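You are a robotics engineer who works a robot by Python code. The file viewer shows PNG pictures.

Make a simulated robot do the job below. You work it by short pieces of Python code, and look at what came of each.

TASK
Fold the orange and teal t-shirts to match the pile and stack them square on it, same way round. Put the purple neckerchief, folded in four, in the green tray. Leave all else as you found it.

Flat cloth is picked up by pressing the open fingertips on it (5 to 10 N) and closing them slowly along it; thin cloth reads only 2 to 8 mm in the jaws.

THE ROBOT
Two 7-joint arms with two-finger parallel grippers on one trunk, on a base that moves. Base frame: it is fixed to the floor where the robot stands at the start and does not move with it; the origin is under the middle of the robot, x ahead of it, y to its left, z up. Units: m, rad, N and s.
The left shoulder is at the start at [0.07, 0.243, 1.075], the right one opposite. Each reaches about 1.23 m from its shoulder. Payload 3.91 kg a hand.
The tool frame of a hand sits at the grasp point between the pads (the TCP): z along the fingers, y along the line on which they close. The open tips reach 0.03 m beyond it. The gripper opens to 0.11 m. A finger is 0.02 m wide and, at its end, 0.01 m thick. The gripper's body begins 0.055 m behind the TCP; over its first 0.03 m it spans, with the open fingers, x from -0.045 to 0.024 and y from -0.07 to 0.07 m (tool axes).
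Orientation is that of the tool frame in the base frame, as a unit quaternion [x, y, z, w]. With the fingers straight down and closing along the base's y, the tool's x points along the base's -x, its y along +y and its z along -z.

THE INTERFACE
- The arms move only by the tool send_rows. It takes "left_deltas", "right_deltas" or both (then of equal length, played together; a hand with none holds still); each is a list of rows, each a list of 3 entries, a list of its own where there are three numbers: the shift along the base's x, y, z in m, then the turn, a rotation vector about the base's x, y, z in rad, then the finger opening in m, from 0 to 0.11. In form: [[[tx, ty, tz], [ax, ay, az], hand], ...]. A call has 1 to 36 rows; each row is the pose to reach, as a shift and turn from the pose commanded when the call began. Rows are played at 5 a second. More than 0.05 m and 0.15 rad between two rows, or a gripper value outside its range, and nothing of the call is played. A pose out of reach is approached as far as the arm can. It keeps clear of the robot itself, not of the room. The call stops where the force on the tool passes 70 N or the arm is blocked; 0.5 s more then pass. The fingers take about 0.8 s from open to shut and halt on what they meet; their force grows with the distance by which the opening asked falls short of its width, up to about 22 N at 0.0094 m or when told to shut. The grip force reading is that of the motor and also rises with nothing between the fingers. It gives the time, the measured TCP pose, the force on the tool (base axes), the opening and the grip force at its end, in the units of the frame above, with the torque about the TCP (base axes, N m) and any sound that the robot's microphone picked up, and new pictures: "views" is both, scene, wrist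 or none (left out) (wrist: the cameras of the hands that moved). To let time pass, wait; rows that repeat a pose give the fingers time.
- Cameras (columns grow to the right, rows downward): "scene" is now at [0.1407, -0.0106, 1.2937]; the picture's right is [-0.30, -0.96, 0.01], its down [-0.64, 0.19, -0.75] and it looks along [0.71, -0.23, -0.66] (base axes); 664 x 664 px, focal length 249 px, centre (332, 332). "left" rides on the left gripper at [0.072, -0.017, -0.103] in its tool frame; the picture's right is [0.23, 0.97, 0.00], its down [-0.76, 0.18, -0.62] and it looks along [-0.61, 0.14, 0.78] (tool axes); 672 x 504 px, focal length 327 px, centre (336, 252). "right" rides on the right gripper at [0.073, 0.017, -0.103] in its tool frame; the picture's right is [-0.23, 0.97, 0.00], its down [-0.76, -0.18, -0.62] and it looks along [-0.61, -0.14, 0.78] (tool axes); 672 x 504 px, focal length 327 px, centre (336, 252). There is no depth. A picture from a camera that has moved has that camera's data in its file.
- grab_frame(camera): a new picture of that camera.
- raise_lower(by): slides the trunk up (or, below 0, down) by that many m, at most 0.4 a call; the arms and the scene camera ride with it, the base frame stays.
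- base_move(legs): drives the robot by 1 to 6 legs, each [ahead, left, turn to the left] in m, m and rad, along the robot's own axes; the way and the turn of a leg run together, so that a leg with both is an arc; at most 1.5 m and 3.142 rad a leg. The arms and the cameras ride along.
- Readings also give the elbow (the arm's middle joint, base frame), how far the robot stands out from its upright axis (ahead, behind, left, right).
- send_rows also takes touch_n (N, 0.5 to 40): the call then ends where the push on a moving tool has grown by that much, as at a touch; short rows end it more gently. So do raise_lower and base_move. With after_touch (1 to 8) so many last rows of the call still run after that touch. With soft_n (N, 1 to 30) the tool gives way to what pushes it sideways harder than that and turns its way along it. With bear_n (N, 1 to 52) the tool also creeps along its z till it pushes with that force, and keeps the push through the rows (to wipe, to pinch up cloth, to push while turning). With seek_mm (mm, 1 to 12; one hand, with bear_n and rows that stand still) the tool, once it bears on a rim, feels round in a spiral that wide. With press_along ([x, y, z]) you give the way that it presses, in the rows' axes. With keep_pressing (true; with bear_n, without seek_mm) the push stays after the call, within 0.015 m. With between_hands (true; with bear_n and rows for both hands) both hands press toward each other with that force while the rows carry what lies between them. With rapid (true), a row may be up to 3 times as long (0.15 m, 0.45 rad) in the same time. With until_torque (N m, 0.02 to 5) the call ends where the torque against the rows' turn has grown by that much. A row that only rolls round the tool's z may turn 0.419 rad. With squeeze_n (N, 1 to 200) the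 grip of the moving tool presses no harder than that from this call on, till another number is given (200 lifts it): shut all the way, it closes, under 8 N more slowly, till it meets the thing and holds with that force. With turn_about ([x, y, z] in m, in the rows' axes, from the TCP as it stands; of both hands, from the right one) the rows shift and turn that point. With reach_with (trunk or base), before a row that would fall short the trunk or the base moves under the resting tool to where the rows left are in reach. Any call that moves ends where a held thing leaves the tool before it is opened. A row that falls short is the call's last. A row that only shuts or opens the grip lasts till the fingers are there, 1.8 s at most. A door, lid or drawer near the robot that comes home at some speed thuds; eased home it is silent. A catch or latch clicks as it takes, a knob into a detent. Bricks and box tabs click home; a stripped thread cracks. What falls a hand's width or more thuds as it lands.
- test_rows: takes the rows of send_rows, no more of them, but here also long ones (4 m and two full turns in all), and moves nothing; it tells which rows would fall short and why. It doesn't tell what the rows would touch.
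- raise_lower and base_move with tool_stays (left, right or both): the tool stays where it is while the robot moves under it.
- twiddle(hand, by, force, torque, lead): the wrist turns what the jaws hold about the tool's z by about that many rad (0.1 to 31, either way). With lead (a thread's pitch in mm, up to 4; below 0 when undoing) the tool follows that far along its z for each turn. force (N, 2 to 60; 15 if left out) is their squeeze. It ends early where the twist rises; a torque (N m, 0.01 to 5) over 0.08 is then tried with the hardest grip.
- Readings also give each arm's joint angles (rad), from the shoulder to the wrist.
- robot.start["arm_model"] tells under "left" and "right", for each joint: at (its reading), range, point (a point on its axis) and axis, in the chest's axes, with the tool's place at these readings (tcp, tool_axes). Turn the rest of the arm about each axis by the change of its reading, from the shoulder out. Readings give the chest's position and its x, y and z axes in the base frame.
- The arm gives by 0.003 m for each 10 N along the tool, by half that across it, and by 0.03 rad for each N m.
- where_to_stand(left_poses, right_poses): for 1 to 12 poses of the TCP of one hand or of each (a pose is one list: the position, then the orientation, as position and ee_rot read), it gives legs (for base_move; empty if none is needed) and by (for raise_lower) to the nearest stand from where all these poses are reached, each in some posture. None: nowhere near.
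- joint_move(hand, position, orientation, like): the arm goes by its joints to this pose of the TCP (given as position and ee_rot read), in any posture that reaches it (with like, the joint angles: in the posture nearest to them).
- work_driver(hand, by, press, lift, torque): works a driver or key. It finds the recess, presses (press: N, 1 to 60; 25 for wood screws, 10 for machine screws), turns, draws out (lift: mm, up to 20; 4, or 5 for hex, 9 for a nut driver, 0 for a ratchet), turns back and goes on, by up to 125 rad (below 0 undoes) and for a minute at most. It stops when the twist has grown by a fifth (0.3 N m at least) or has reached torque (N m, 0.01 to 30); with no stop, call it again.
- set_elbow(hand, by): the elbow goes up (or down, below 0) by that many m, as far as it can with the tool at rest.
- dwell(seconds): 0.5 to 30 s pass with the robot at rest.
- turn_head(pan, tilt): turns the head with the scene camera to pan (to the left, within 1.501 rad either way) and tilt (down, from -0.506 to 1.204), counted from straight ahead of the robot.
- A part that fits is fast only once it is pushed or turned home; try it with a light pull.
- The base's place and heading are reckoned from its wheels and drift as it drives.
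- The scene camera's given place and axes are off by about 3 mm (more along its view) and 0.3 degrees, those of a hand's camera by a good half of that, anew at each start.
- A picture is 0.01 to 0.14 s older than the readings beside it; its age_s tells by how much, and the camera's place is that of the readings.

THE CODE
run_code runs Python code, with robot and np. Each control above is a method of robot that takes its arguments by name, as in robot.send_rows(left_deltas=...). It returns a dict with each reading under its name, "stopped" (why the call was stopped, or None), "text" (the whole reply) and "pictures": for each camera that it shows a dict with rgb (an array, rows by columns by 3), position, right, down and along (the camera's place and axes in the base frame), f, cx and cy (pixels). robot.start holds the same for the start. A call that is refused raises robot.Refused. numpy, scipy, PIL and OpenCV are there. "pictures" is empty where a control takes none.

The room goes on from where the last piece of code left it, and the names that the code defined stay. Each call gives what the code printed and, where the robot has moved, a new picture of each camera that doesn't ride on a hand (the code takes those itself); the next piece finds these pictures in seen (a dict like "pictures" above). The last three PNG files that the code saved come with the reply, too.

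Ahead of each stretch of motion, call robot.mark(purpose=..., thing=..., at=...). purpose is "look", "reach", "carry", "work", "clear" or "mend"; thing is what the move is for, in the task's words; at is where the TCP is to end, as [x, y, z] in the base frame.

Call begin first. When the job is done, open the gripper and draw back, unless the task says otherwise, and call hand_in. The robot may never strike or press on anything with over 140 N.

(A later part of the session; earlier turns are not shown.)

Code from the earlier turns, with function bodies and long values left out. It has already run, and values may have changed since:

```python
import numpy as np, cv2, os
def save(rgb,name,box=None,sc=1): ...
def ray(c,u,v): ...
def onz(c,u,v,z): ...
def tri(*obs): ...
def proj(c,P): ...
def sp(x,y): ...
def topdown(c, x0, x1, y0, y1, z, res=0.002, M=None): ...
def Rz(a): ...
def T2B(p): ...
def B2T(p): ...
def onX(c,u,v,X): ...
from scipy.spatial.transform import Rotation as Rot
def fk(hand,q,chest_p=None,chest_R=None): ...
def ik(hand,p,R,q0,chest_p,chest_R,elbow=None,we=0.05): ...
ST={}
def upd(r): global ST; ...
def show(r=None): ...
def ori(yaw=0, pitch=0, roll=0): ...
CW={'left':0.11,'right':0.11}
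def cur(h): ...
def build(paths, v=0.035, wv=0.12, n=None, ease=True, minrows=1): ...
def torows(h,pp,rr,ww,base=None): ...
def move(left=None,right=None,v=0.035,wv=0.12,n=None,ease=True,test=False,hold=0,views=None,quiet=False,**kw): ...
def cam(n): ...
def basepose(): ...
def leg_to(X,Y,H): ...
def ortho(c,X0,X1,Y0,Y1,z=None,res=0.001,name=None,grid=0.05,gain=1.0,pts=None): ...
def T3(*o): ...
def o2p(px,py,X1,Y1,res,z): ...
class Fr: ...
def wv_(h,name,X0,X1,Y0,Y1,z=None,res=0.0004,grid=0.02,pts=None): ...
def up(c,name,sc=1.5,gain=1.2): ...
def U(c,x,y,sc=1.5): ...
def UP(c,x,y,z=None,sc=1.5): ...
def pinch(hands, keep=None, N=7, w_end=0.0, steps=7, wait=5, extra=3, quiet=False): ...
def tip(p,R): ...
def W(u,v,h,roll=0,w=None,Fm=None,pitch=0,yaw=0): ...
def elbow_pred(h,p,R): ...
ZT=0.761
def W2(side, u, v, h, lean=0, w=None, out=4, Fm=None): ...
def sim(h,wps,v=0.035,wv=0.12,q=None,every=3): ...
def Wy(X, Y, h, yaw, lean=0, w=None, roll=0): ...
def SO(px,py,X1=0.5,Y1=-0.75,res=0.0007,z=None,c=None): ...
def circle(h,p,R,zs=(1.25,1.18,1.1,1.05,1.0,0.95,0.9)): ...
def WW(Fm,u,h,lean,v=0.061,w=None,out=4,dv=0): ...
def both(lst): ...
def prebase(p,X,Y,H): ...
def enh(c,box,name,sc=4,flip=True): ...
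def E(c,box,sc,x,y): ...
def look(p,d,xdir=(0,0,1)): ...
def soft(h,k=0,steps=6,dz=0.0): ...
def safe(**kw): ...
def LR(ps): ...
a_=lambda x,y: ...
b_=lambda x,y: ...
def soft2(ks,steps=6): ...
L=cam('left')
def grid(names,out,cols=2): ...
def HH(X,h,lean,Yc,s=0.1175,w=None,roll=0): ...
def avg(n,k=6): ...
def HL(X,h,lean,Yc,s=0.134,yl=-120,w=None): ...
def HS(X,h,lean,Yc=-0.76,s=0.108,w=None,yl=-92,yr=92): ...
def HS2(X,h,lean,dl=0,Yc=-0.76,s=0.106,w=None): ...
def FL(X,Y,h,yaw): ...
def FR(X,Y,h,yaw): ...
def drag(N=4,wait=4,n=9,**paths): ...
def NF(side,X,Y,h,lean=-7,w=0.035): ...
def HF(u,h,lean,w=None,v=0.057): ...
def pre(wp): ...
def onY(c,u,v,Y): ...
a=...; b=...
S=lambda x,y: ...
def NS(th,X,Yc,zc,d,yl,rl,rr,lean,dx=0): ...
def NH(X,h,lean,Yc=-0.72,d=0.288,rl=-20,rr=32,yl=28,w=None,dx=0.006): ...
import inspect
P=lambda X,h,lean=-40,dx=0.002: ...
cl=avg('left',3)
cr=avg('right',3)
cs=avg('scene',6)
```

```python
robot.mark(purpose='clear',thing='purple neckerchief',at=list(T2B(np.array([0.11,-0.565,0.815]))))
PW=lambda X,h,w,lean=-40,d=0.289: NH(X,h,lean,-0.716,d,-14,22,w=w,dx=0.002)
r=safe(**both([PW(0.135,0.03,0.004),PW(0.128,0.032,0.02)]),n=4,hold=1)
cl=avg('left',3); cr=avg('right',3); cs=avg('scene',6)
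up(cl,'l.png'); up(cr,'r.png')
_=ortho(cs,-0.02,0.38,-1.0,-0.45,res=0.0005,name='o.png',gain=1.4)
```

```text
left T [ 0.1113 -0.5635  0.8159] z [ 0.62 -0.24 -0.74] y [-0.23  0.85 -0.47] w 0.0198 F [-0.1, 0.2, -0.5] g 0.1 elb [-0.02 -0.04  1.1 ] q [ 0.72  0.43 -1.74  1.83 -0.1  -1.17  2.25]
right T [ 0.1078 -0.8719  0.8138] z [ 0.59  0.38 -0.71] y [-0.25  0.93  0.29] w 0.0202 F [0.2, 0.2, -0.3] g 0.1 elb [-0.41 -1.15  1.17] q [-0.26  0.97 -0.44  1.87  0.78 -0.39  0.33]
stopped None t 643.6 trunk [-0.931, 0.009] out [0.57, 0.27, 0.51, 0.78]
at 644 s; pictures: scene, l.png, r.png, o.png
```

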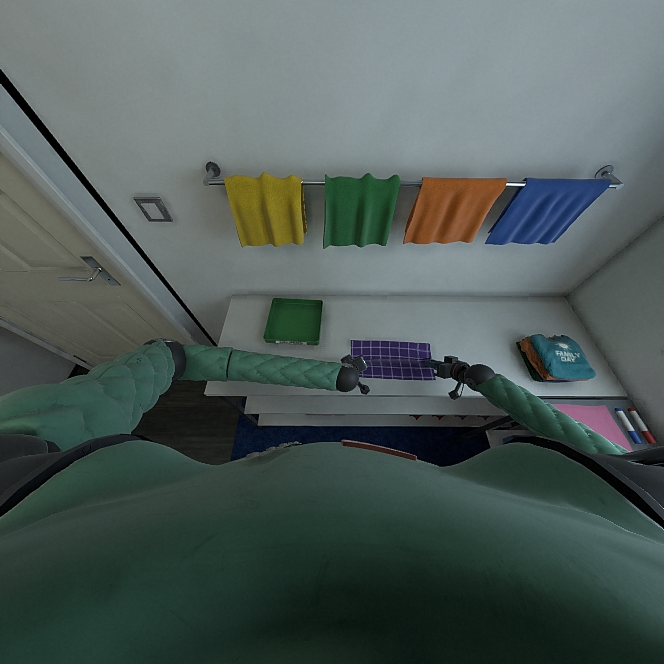

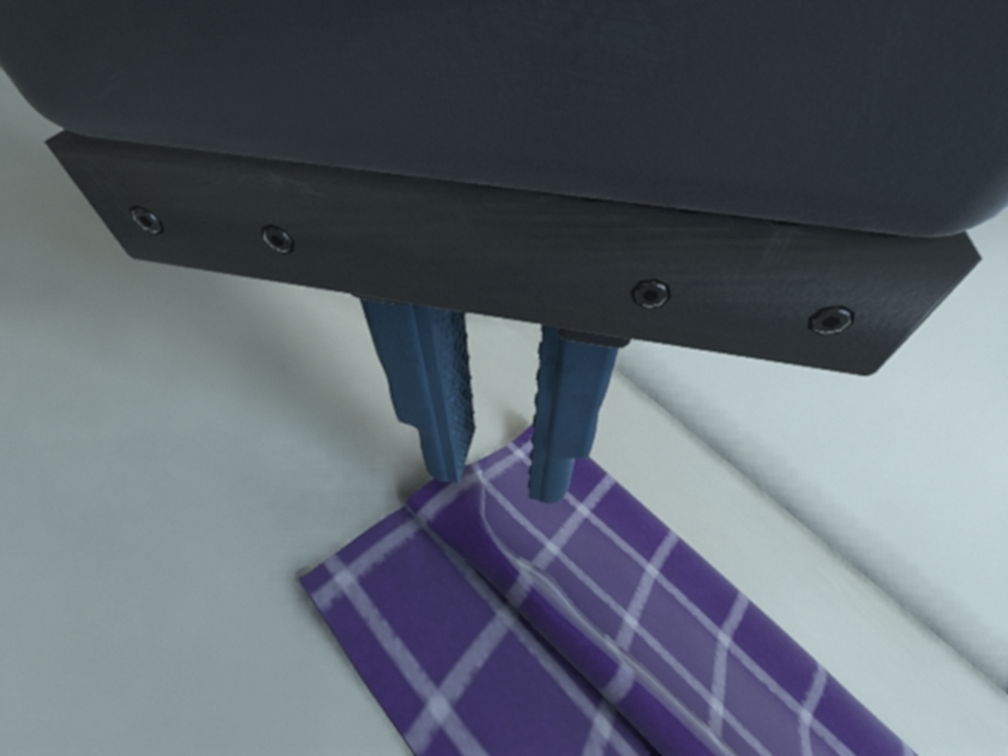

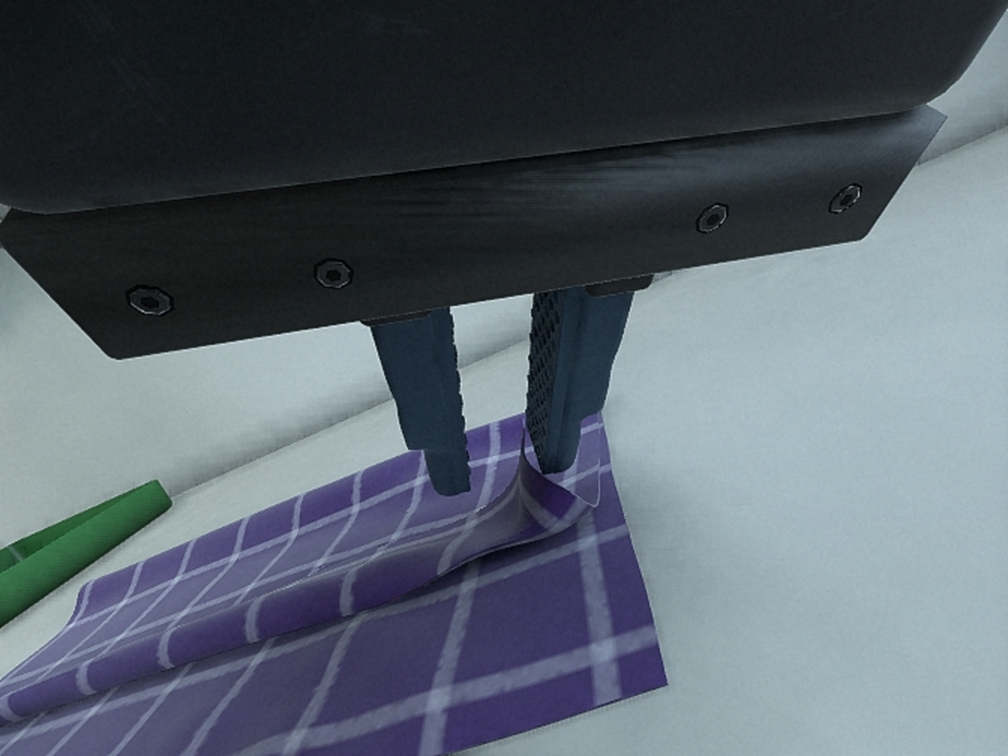

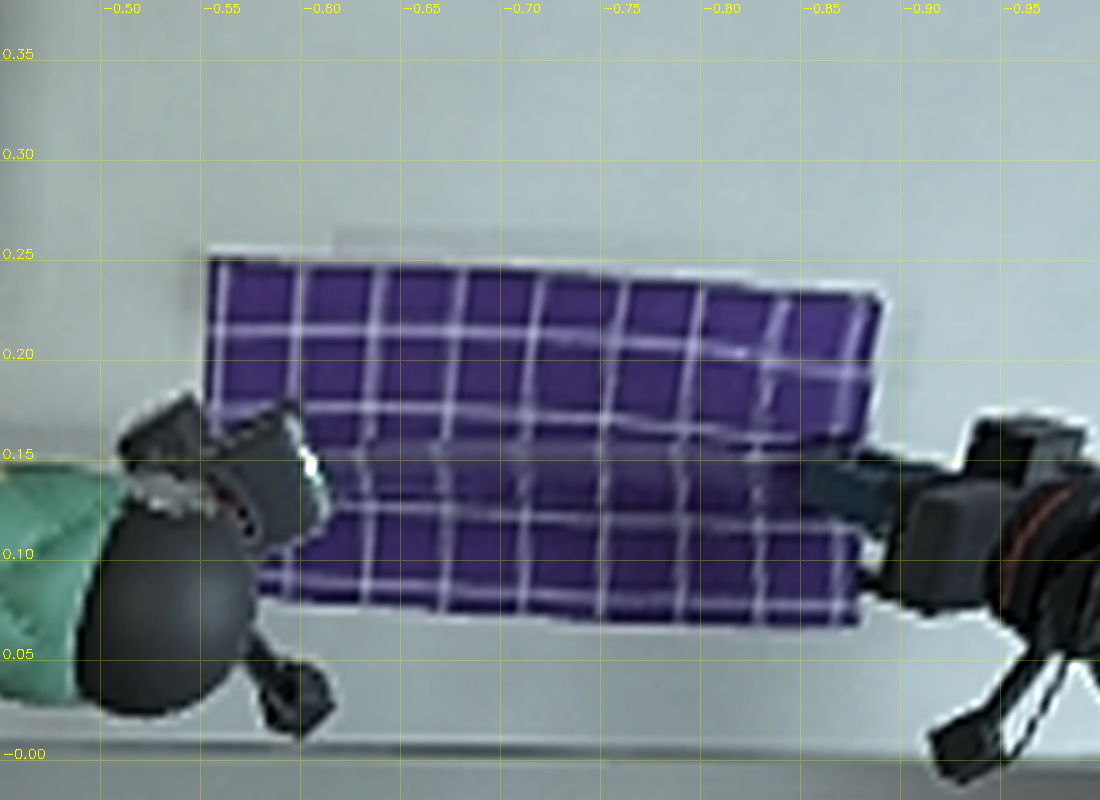

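```python
enh(cl,(250,290,550,504),'l.png',sc=4)
enh(cr,(0,260,430,504),'r.png',sc=2.8)
print(B2T(cl['position']),B2T(cr['position']),B2T(cs['position']))
```

```text
[-0.0022 -0.587   0.8663] [-0.0131 -0.896   0.8453] [-0.296  -0.4736  1.6851]
at 644 s; pictures: l.png, r.png
```

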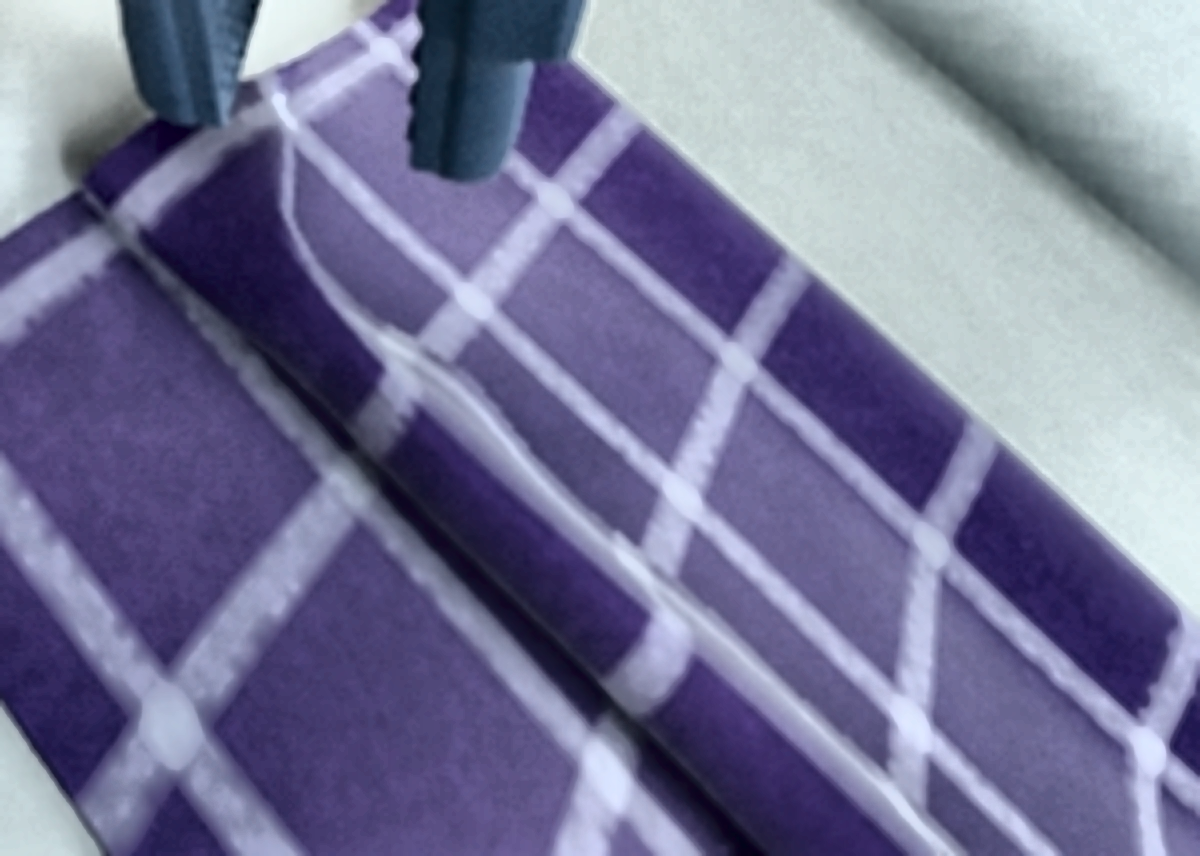

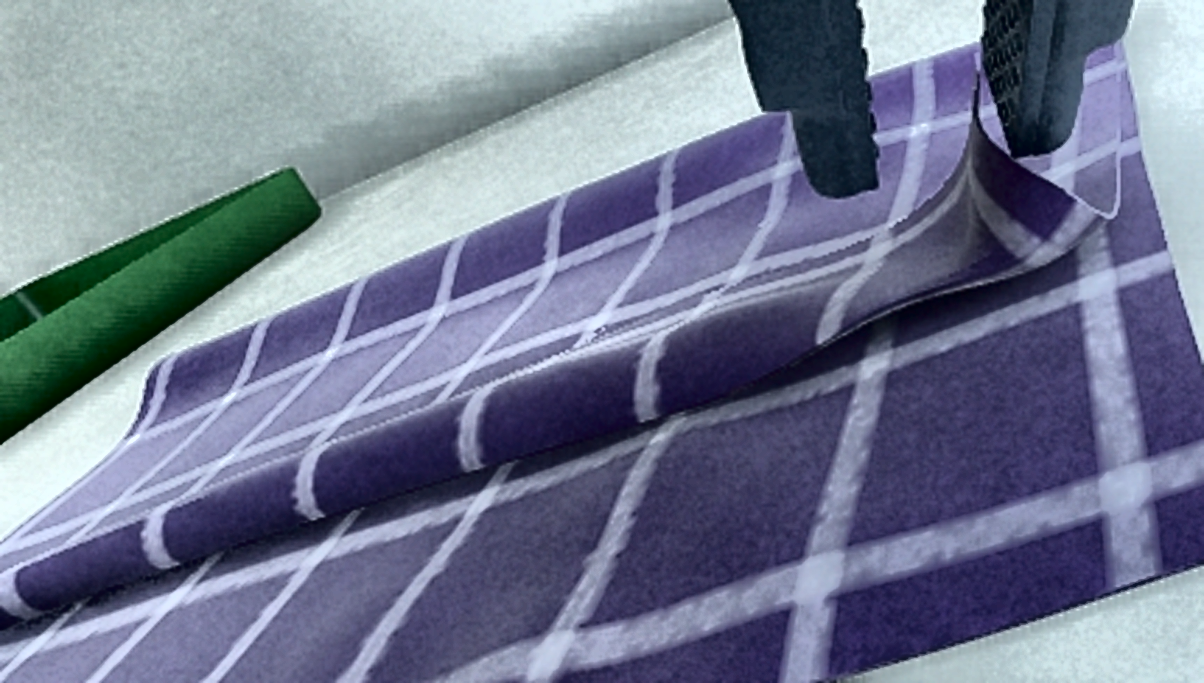

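```python
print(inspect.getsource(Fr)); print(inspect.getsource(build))
for h in('left','right'): print(h,[np.round(j['range'],2).tolist() for j in robot.start['arm_model'][h]['joints']] if 'joints' in robot.start['arm_model'][h] else robot.start['arm_model'][h].keys())
FN=Fr((0.069,-0.722),-2.7)
print(FN(0.1,0.1,ZT))
a,b=PW(0.118,0.07,0.02,-35)
L=[a,Wy(0.15,-0.60,0.08,-35,-12,0.01,-5),W2('left',0.10,0.10,0.05,1,0.004,2,FN),W2('left',0.10,0.10,0.012,1,0.004,2,FN)]
Rr=[b,Wy(0.14,-0.845,0.08,45,-12,0.01,10),W2('right',0.10,-0.10,0.05,1,0.004,2,FN),W2('right',0.10,-0.10,0.012,1,0.004,2,FN)]
move(left=L,right=Rr,test=True)
ql=sim('left',L); qr=sim('right',Rr)
```

```text
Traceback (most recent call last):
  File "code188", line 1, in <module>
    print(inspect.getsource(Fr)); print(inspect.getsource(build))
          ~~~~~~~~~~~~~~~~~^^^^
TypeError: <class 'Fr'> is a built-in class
at 644 s; pictures: none, as the robot has not moved
```

```python
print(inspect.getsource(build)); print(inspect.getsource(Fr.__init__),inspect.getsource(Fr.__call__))
am=robot.start['arm_model']['left']; print(am.keys() if hasattr(am,'keys') else type(am))
for h in('left','right'):
    am=robot.start['arm_model'][h]
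    if 'joints' in am: print(h,[np.round(j['range'],2).tolist() for j in am['joints']])
FN=Fr((0.069,-0.722),-2.7)
print(FN(0.1,0.1,ZT))
a,b=PW(0.118,0.07,0.02,-35)
L=[a,Wy(0.15,-0.60,0.08,-35,-12,0.01,-5),W2('left',0.10,0.10,0.05,1,0.004,2,FN),W2('left',0.10,0.10,0.012,1,0.004,2,FN)]
Rr=[b,Wy(0.14,-0.845,0.08,45,-12,0.01,10),W2('right',0.10,-0.10,0.05,1,0.004,2,FN),W2('right',0.10,-0.10,0.012,1,0.004,2,FN)]
move(left=L,right=Rr,test=True)
ql=sim('left',L); qr=sim('right',Rr)
```

```text
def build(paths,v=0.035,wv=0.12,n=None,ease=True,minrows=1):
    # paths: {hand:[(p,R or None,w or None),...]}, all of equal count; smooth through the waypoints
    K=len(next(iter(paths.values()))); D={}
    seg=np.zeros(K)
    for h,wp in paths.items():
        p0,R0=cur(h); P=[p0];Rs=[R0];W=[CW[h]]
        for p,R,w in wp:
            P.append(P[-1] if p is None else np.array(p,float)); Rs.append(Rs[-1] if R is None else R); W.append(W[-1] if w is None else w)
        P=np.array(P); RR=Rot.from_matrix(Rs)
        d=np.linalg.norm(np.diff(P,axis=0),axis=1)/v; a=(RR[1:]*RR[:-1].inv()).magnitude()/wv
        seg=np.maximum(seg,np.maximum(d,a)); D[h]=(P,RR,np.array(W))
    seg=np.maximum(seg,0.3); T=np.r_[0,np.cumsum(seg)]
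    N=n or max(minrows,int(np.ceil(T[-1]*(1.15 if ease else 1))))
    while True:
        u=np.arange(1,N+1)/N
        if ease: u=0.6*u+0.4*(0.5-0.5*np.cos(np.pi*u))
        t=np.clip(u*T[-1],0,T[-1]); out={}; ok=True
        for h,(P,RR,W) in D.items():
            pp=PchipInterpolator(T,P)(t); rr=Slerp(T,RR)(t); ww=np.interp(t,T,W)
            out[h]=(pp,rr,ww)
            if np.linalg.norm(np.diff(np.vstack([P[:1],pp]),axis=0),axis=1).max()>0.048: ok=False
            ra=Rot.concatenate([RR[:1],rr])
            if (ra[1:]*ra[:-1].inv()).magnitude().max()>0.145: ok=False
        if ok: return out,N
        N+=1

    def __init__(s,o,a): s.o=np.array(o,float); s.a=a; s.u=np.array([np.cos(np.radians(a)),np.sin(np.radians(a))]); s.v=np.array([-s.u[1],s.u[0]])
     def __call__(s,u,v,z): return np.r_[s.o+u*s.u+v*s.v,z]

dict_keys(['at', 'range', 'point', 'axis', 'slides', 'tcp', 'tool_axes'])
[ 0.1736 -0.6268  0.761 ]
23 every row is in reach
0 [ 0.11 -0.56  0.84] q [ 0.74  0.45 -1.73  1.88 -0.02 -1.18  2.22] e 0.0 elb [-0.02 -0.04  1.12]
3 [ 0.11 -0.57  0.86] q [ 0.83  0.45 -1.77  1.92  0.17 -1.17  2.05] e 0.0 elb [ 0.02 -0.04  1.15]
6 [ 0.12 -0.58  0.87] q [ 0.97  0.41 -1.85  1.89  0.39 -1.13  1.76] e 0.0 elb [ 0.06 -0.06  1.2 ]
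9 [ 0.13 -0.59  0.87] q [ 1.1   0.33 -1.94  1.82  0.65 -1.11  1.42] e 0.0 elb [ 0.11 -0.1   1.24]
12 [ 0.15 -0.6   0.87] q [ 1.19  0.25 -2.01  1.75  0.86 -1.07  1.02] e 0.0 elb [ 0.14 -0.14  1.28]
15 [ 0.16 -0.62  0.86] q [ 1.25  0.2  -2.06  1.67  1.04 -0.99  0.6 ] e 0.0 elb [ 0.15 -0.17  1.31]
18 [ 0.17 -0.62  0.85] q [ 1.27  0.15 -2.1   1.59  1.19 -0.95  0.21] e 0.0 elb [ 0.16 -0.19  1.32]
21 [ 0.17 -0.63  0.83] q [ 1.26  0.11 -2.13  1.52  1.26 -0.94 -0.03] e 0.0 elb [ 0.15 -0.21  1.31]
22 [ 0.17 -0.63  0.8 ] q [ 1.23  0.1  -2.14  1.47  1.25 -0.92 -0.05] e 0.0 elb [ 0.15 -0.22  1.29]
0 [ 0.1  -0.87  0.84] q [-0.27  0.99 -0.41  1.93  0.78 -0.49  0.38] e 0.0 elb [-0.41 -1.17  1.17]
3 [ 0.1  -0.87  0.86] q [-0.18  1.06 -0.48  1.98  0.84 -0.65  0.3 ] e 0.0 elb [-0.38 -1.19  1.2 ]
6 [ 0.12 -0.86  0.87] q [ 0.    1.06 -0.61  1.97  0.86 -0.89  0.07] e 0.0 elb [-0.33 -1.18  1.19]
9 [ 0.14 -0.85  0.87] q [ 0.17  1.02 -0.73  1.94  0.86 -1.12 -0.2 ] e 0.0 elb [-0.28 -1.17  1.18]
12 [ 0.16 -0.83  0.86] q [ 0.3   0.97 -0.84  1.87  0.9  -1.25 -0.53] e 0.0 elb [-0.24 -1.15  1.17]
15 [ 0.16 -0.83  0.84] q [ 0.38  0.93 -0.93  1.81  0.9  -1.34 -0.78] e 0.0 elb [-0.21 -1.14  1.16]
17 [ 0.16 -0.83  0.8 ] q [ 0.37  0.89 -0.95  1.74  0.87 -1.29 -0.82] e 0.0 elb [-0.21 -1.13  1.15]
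at 644 s; pictures: scene
```

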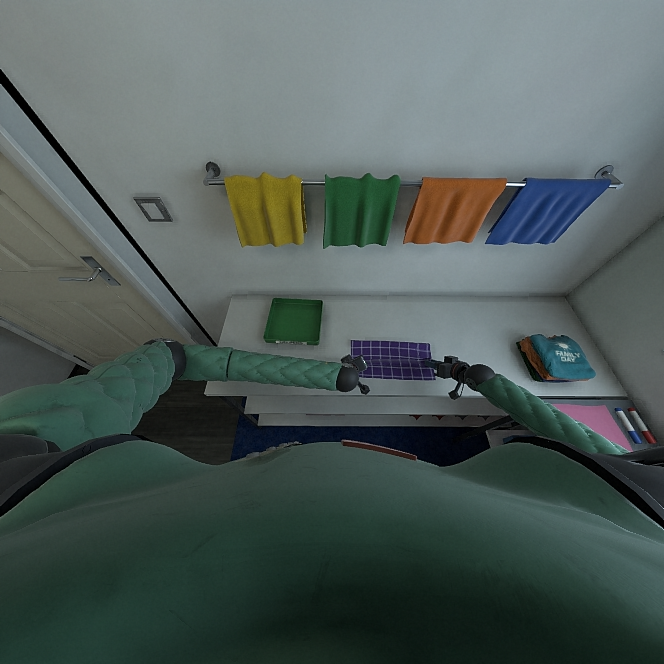

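```python
robot.mark(purpose='reach',thing='purple neckerchief',at=list(T2B(FN(0.10,0.10,ZT+0.045))))
L[-1]=W2('left',0.10,0.10,0.018,1,0.004,2,FN); Rr[-1]=W2('right',0.10,-0.10,0.018,1,0.004,2,FN)
r=safe(left=L,right=Rr,v=0.03)
cl=avg('left',3); cr=avg('right',3); cs=avg('scene',4)
up(cl,'l.png'); up(cr,'r.png')
_=ortho(cs,-0.02,0.38,-1.0,-0.45,res=0.0005,name='o.png',gain=1.4)
```

```text
left T [ 0.1749 -0.6258  0.8086] z [-0.03 -0.04 -1.  ] y [ 1.   -0.05 -0.02] w 0.0044 F [0.1, 0.2, -0.2] g 0.2 elb [ 0.15 -0.21  1.29] q [ 1.25  0.09 -2.15  1.49  1.25 -0.92 -0.02]
right T [ 0.1643 -0.828   0.809 ] z [-0.01  0.04 -1.  ] y [-1.    0.05  0.01] w 0.0042 F [0.1, 0.3, 0.5] g 0.1 elb [-0.21 -1.12  1.16] q [ 0.36  0.92 -0.95  1.77  0.88 -1.26 -0.8 ]
stopped None t 649.1 trunk [-0.931, 0.009] out [0.69, 0.27, 0.35, 0.76]
at 649 s; pictures: scene, l.png, r.png, o.png
```

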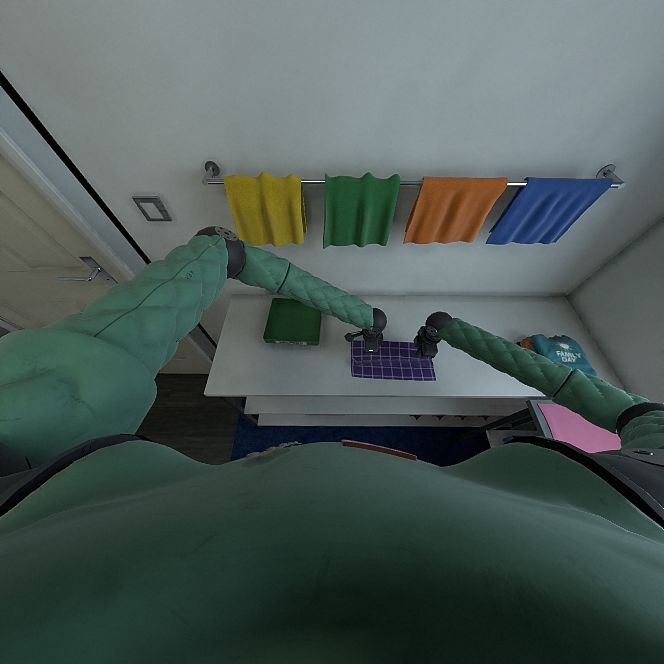

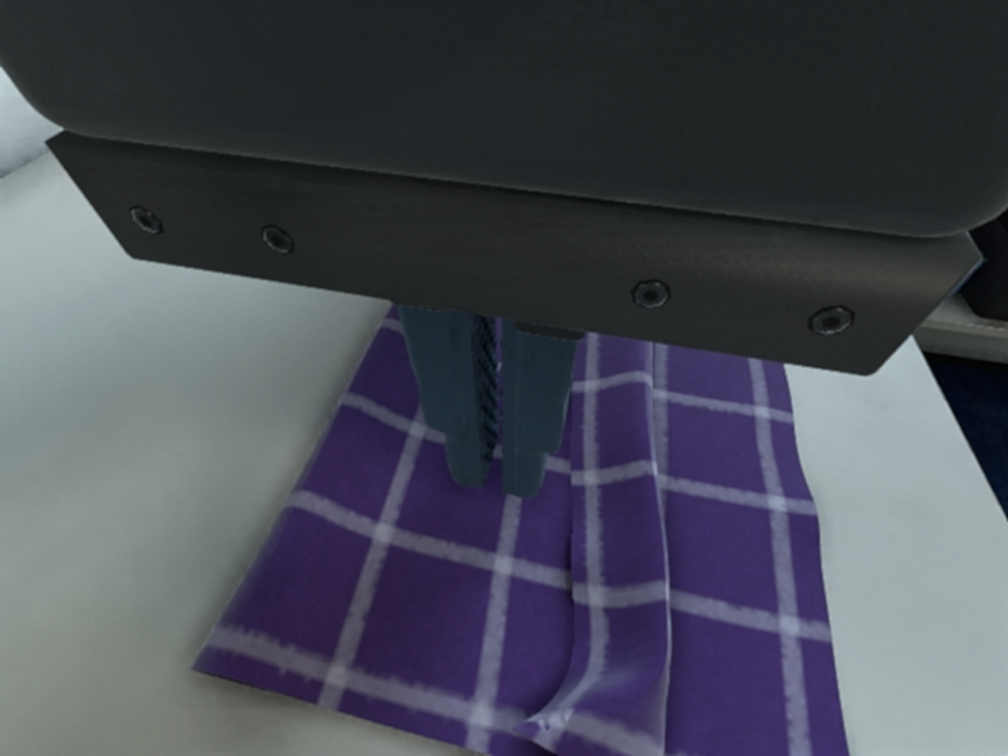

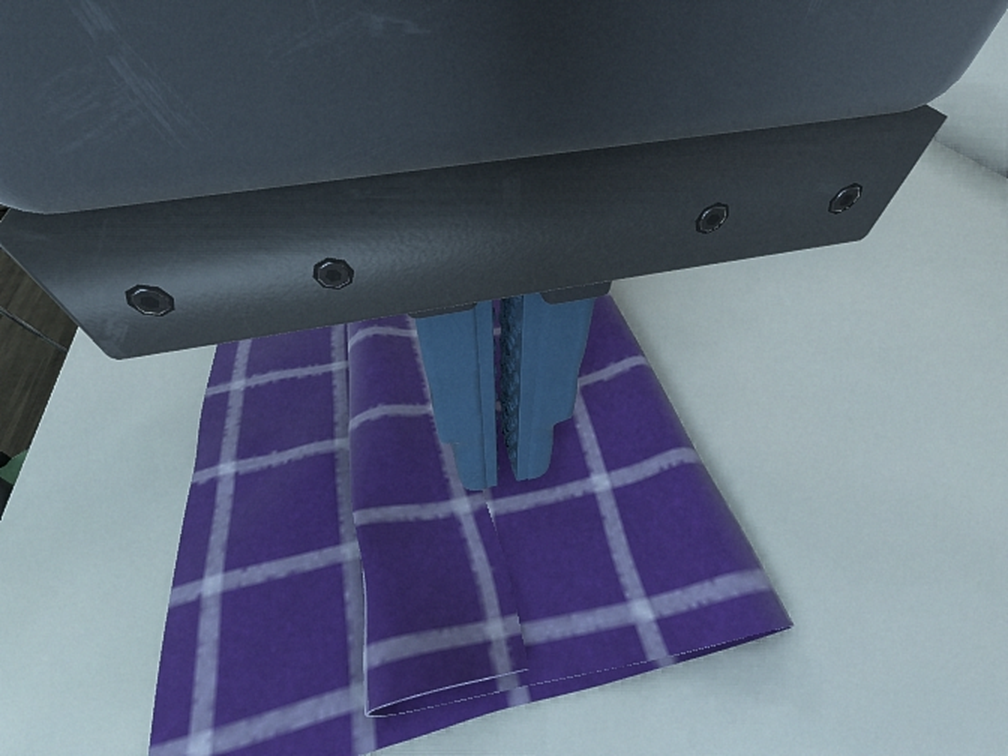

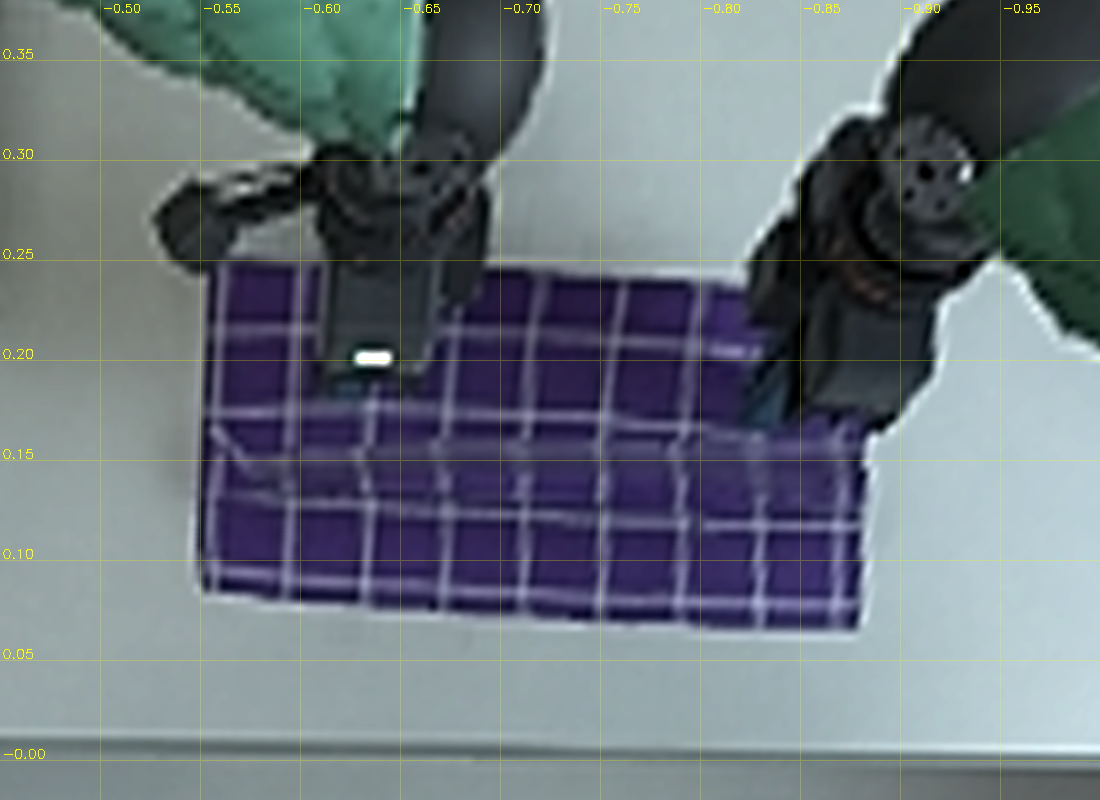

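```python
for c,px in((cr,(490,500)),(cr,(526,670)),(cr,(352,470)),(cr,(195,480)),(cr,(700,465)),(cl,(572,500)),(cl,(660,490)),(cl,(817,515)),(cl,(290,497))):
    for z in(0.003,0.01):
        p=UP(c,*px,ZT+z); print(px,z,np.round(FN.inv(p),4),end='  ')
    print()
```

```text
(490, 500) 0.003 [ 0.0939 -0.1055]  (490, 500) 0.01 [ 0.0934 -0.109 ]  
(526, 670) 0.003 [ 0.0927 -0.1544]  (526, 670) 0.01 [ 0.0923 -0.1555]  
(352, 470) 0.003 [ 0.0508 -0.0835]  (352, 470) 0.01 [ 0.0524 -0.088 ]  
(195, 480) 0.003 [-0.001  -0.0745]  (195, 480) 0.01 [ 0.0031 -0.0795]  
(700, 465) 0.003 [ 0.1652 -0.1101]  (700, 465) 0.01 [ 0.1613 -0.1133]  
(572, 500) 0.003 [0.0779 0.1006]  (572, 500) 0.01 [0.0784 0.1043]  
(660, 490) 0.003 [0.05 0.09]  (660, 490) 0.01 [0.0518 0.0942]  
(817, 515) 0.003 [-0.      0.0867]  (817, 515) 0.01 [0.0042 0.0911]  
(290, 497) 0.003 [0.1658 0.1212]  (290, 497) 0.01 [0.1621 0.1239]
at 649 s; pictures: none, as the robot has not moved
```

```python
r=safe(left=[W2('left',0.10,0.10,0.013,1,0.004,2,FN),W2('left',0.10,0.10,0.005,1,0.004,2,FN)],right=[W2('right',0.111,-0.10,0.015,1,0.004,2,FN),W2('right',0.113,-0.10,0.005,1,0.004,2,FN)],n=3,quiet=True)
robot.mark(purpose='work',thing='purple neckerchief',at=list(T2B(FN(0.055,0.10,ZT+0.032))))
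def spread(wend,keep,N=3.5,wait=5,steps=12,extra=1):
    args={}
    for h in wend:
        w0=CW[h]; R=Rot.from_quat(ST[h+'_ee_rot']).as_matrix(); y=R[:,1].copy(); y[2]=0; y/=np.linalg.norm(y)
        rows=[[[0,0,0],[0,0,0],w0]]*wait
        ws=list(np.linspace(w0,wend[h],steps+1)[1:])+[wend[h]]*extra; prev=w0
        for w in ws:
            wm=0.5*(w+prev); prev=w   # the jaws lag a little behind the arm
            rows.append([(keep[h]*y*(w0-wm)/2).tolist(),[0,0,0],float(w)])
        args[h+'_deltas']=rows; CW[h]=wend[h]
    r=upd(robot.send_rows(**args,bear_n=N)); show(); return r
r=spread({'left':0.095,'right':0.11},{'left':1,'right':-1})
cl=avg('left',3); cr=avg('right',3); cs=avg('scene',4)
up(cl,'l.png'); up(cr,'r.png')
_=ortho(cs,-0.02,0.38,-1.0,-0.45,res=0.0005,name='o.png',gain=1.4)
```

```text
left T [ 0.1286 -0.6242  0.7918] z [-0.01 -0.03 -1.  ] y [ 1.   -0.05 -0.  ] w 0.0948 F [1.1, 0.5, 4.0] g 0.7 elb [ 0.15 -0.21  1.27] q [ 1.21  0.09 -2.17  1.56  1.14 -0.94  0.1 ]
right T [ 0.1255 -0.8259  0.794 ] z [-0.02  0.04 -1.  ] y [-1.    0.05  0.02] w 0.11 F [0.9, 0.0, 3.2] g 0.0 elb [-0.23 -1.13  1.17] q [ 0.31  0.95 -0.96  1.81  0.85 -1.23 -0.77]
stopped None t 654.1 trunk [-0.931, 0.009] out [0.66, 0.27, 0.34, 0.76]
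at 654 s; pictures: scene, l.png, r.png, o.png
```

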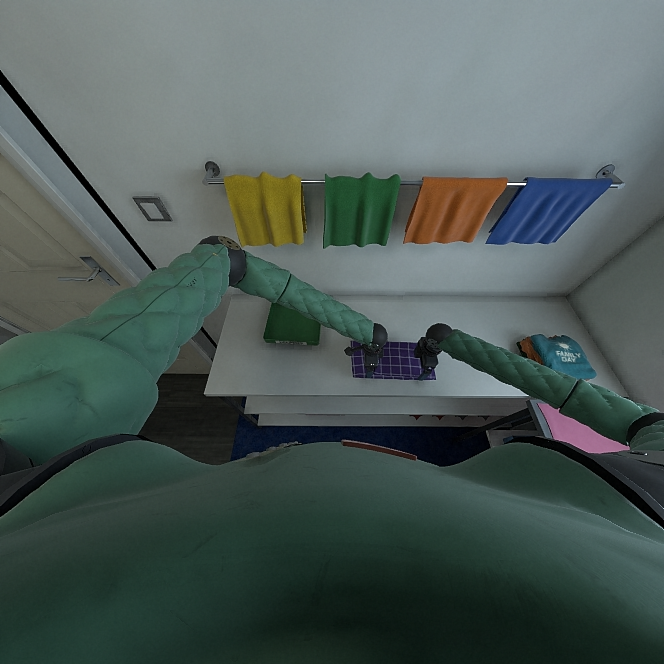

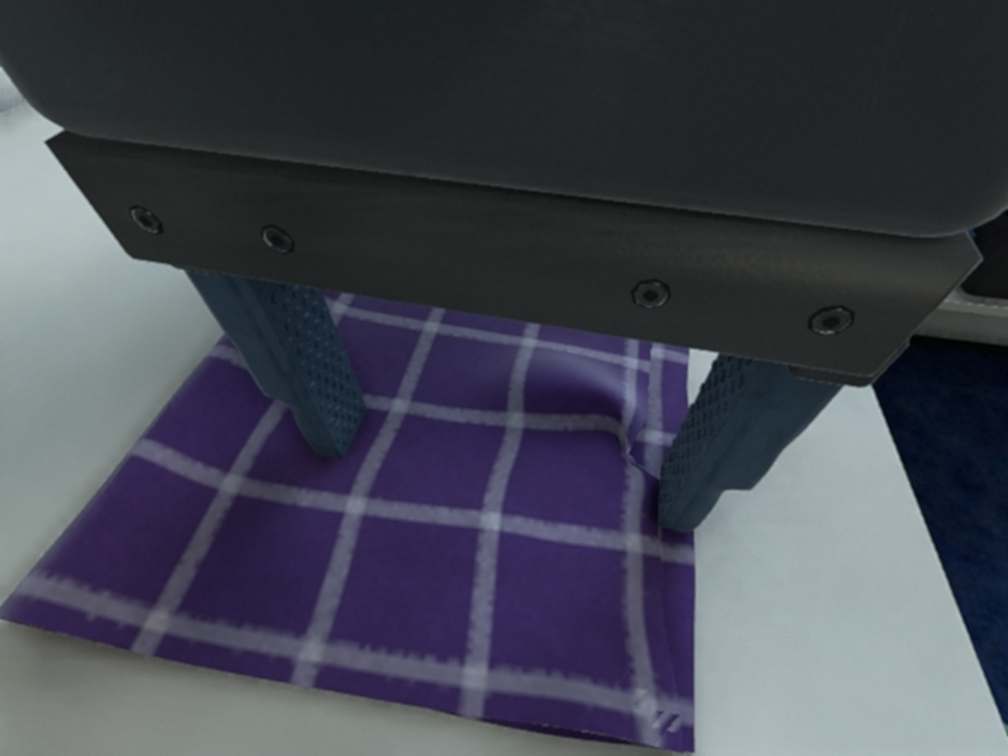

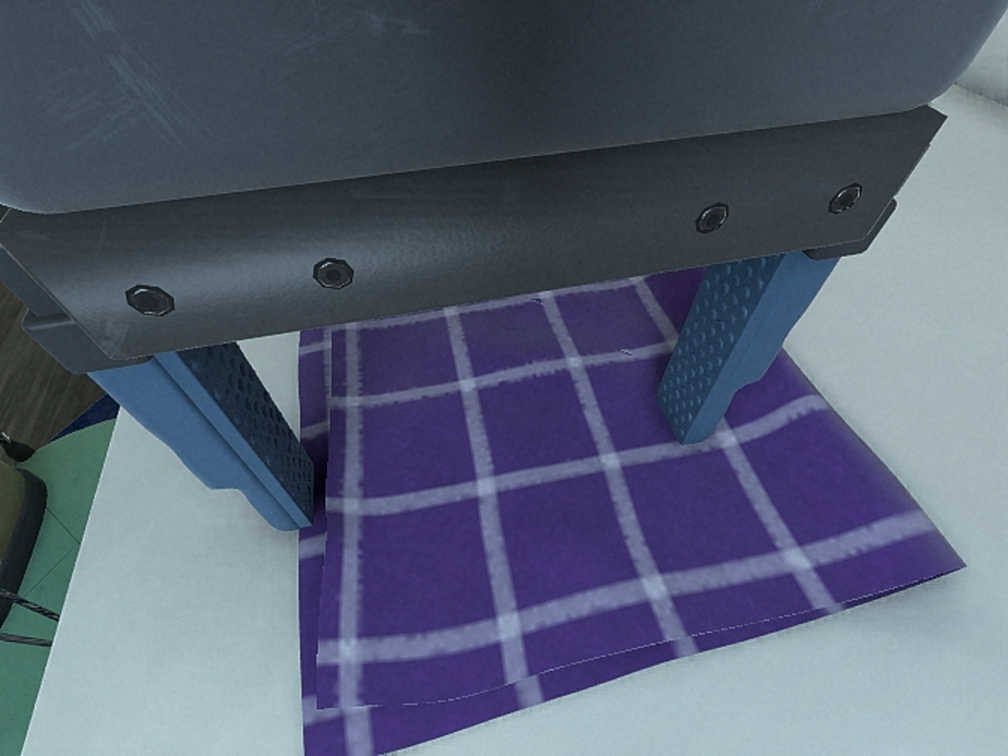

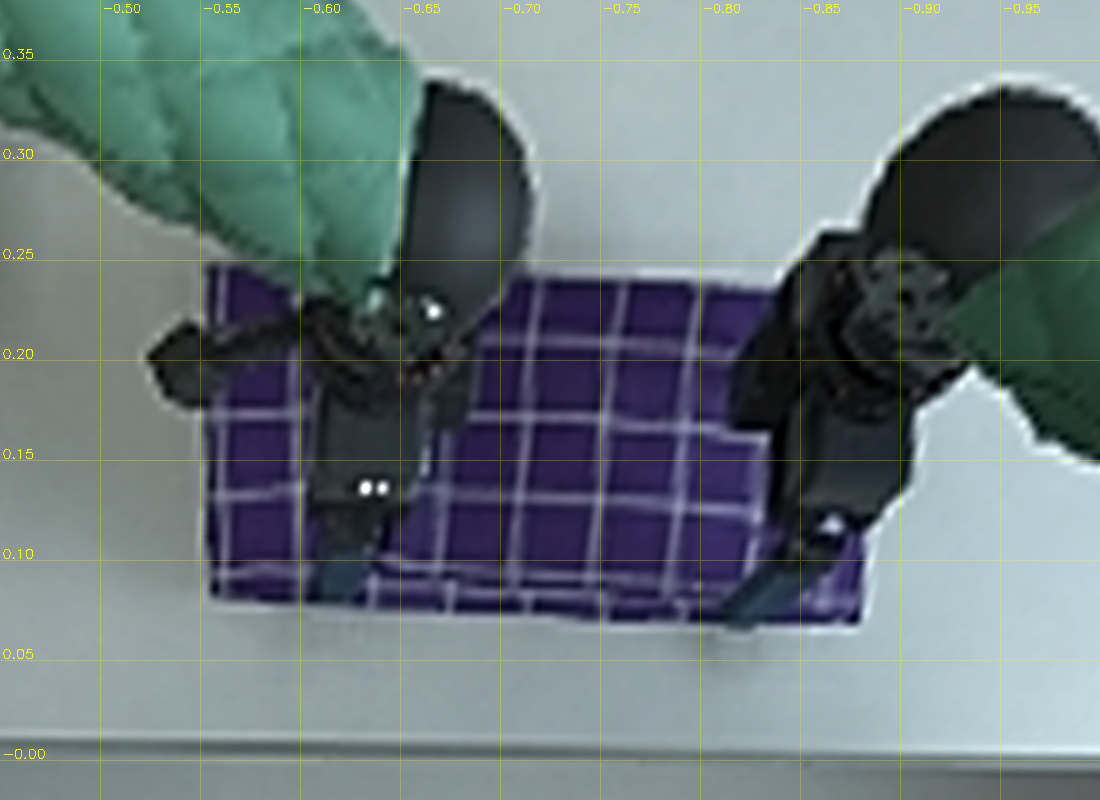

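```python
for c,px,z in((cl,(2,618),.005),(cl,(305,686),.002),(cl,(694,750),.002),(cl,(655,738),.003),(cl,(689,360),.002),(cl,(215,345),.006),
              (cr,(966,567),.005),(cr,(690,655),.001),(cr,(672,636),.005),(cr,(385,752),.001),(cr,(318,708),.005),(cr,(300,335),.002),(cr,(330,335),.004),(cr,(790,358),.006)):
    p=UP(c,*px,ZT+z); print(px,p.round(4),np.round(FN.inv(p),4))
```

```text
(2, 618) [ 0.2385 -0.558   0.766 ] [0.1616 0.1718]
(305, 686) [ 0.1629 -0.5581  0.763 ] [0.0861 0.1682]
(694, 750) [ 0.0768 -0.5619  0.763 ] [0.0002 0.1603]
(655, 738) [ 0.0852 -0.5624  0.764 ] [0.0086 0.1602]
(689, 360) [ 0.0706 -0.677   0.763 ] [-0.0005  0.045 ]
(215, 345) [ 0.2375 -0.6489  0.767 ] [0.1649 0.0809]
(966, 567) [ 0.228  -0.8909  0.766 ] [ 0.1668 -0.1613]
(690, 655) [ 0.1528 -0.8886  0.762 ] [ 0.0915 -0.1625]
(672, 636) [ 0.1494 -0.8843  0.766 ] [ 0.0879 -0.1583]
(385, 752) [ 0.0804 -0.8868  0.762 ] [ 0.0192 -0.1641]
(318, 708) [ 0.0679 -0.8754  0.766 ] [ 0.0061 -0.1533]
(300, 335) [ 0.0649 -0.7484  0.763 ] [-0.0029 -0.0266]
(330, 335) [ 0.0766 -0.7543  0.765 ] [ 0.0091 -0.0319]
(790, 358) [ 0.231  -0.8172  0.767 ] [ 0.1663 -0.0875]
at 654 s; pictures: none, as the robot has not moved
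```

```python
C0=FN(0.085,0.003,0)[:2]; F2=Fr(C0,-91.7)
def PA(c,a,h,v=0.061,w=None,lean=0,out=4,u=0): return WW(Fr(c,a),u,h,lean,v,w,out)
path=[PA(FN(0.057,0,0)[:2],-2.7,0.025,0.10,None,1,2),PA(FN(0.065,0,0)[:2],-20,0.055,0.097,0.08),PA(FN(0.075,0.002,0)[:2],-47,0.06,0.085,0.055),PA(C0,-74,0.05,0.07,0.035),PA(C0,-91.7,0.022,0.061,0.03)]
move(**both(path),test=True)
ql=sim('left',both(path)['left'],every=5); qr=sim('right',both(path)['right'],every=5)
```

```text
16 every row is in reach
0 [ 0.13 -0.62  0.81] q [ 1.24  0.12 -2.15  1.59  1.17 -0.94  0.08] e 0.0 elb [ 0.15 -0.21  1.29]
5 [ 0.19 -0.64  0.85] q [ 1.31  0.09 -2.15  1.52  1.34 -0.9  -0.53] e 0.0 elb [ 0.17 -0.23  1.33]
10 [ 0.22 -0.69  0.85] q [ 1.3  -0.02 -2.13  1.33  1.48 -0.94 -1.28] e 0.0 elb [ 0.16 -0.28  1.33]
15 [ 0.22 -0.72  0.81] q [ 1.24 -0.1  -2.15  1.2   1.51 -0.96 -1.76] e 0.0 elb [ 0.15 -0.33  1.3 ]
0 [ 0.12 -0.83  0.81] q [ 0.32  0.95 -0.96  1.85  0.85 -1.28 -0.75] e 0.0 elb [-0.23 -1.15  1.16]
5 [ 0.09 -0.81  0.85] q [ 0.21  0.98 -0.85  1.99  0.79 -1.3  -0.21] e 0.0 elb [-0.27 -1.16  1.16]
10 [ 0.08 -0.75  0.85] q [ 0.12  0.84 -0.75  2.02  0.64 -1.43  0.4 ] e 0.0 elb [-0.28 -1.11  1.1 ]
15 [ 0.09 -0.72  0.81] q [ 0.07  0.69 -0.69  1.95  0.5  -1.49  0.79] e 0.0 elb [-0.3  -1.05  1.05]
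at 654 s; pictures: scene
```

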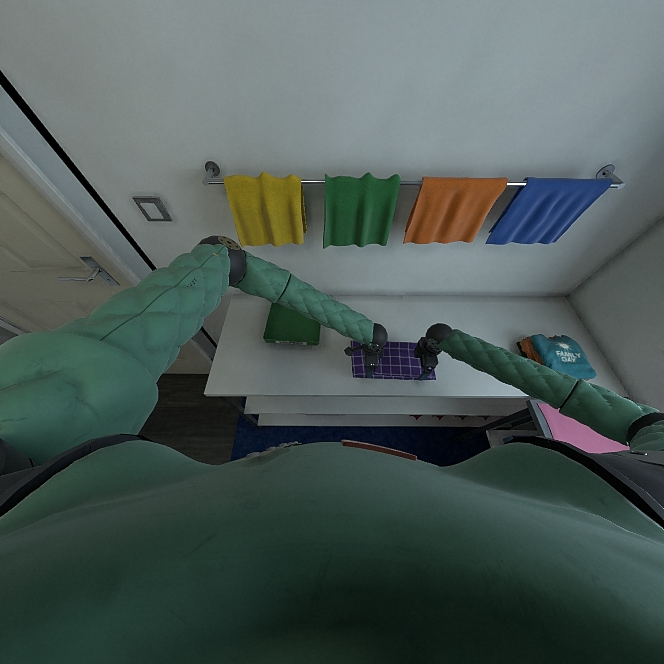

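```python
robot.mark(purpose='reach',thing='purple neckerchief',at=list(T2B(F2(0,0.061,ZT+0.035))))
r=safe(**both(path),v=0.03,wv=0.11)
cl=avg('left',3); cr=avg('right',3); cs=avg('scene',4)
up(cl,'l.png'); up(cr,'r.png')
a=ortho(cl,0.03,0.28,-0.92,-0.53,res=0.0005,gain=1.5,z=ZT+0.003); b=ortho(cr,0.03,0.28,-0.92,-0.53,res=0.0005,gain=1.5,z=ZT+0.003)
save(np.vstack([a,b]),'o.png')
```

```text
left T [ 0.2168 -0.7256  0.8114] z [-0.07  0.02 -1.  ] y [-0.03 -1.   -0.01] w 0.0293 F [0.2, 0.2, -0.1] g 0.1 elb [ 0.14 -0.33  1.3 ] q [ 1.24 -0.12 -2.16  1.19  1.51 -0.98 -1.75]
right T [ 0.0901 -0.7204  0.8118] z [ 0.06  0.   -1.  ] y [0.03 1.   0.  ] w 0.0306 F [0.5, -0.4, 0.4] g 0.0 elb [-0.3  -1.05  1.06] q [ 0.06  0.71 -0.69  1.95  0.52 -1.46  0.79]
stopped None t 658.3 trunk [-0.931, 0.009] out [0.75, 0.27, 0.31, 0.68]
at 658 s; pictures: scene, l.png, r.png, o.png
```

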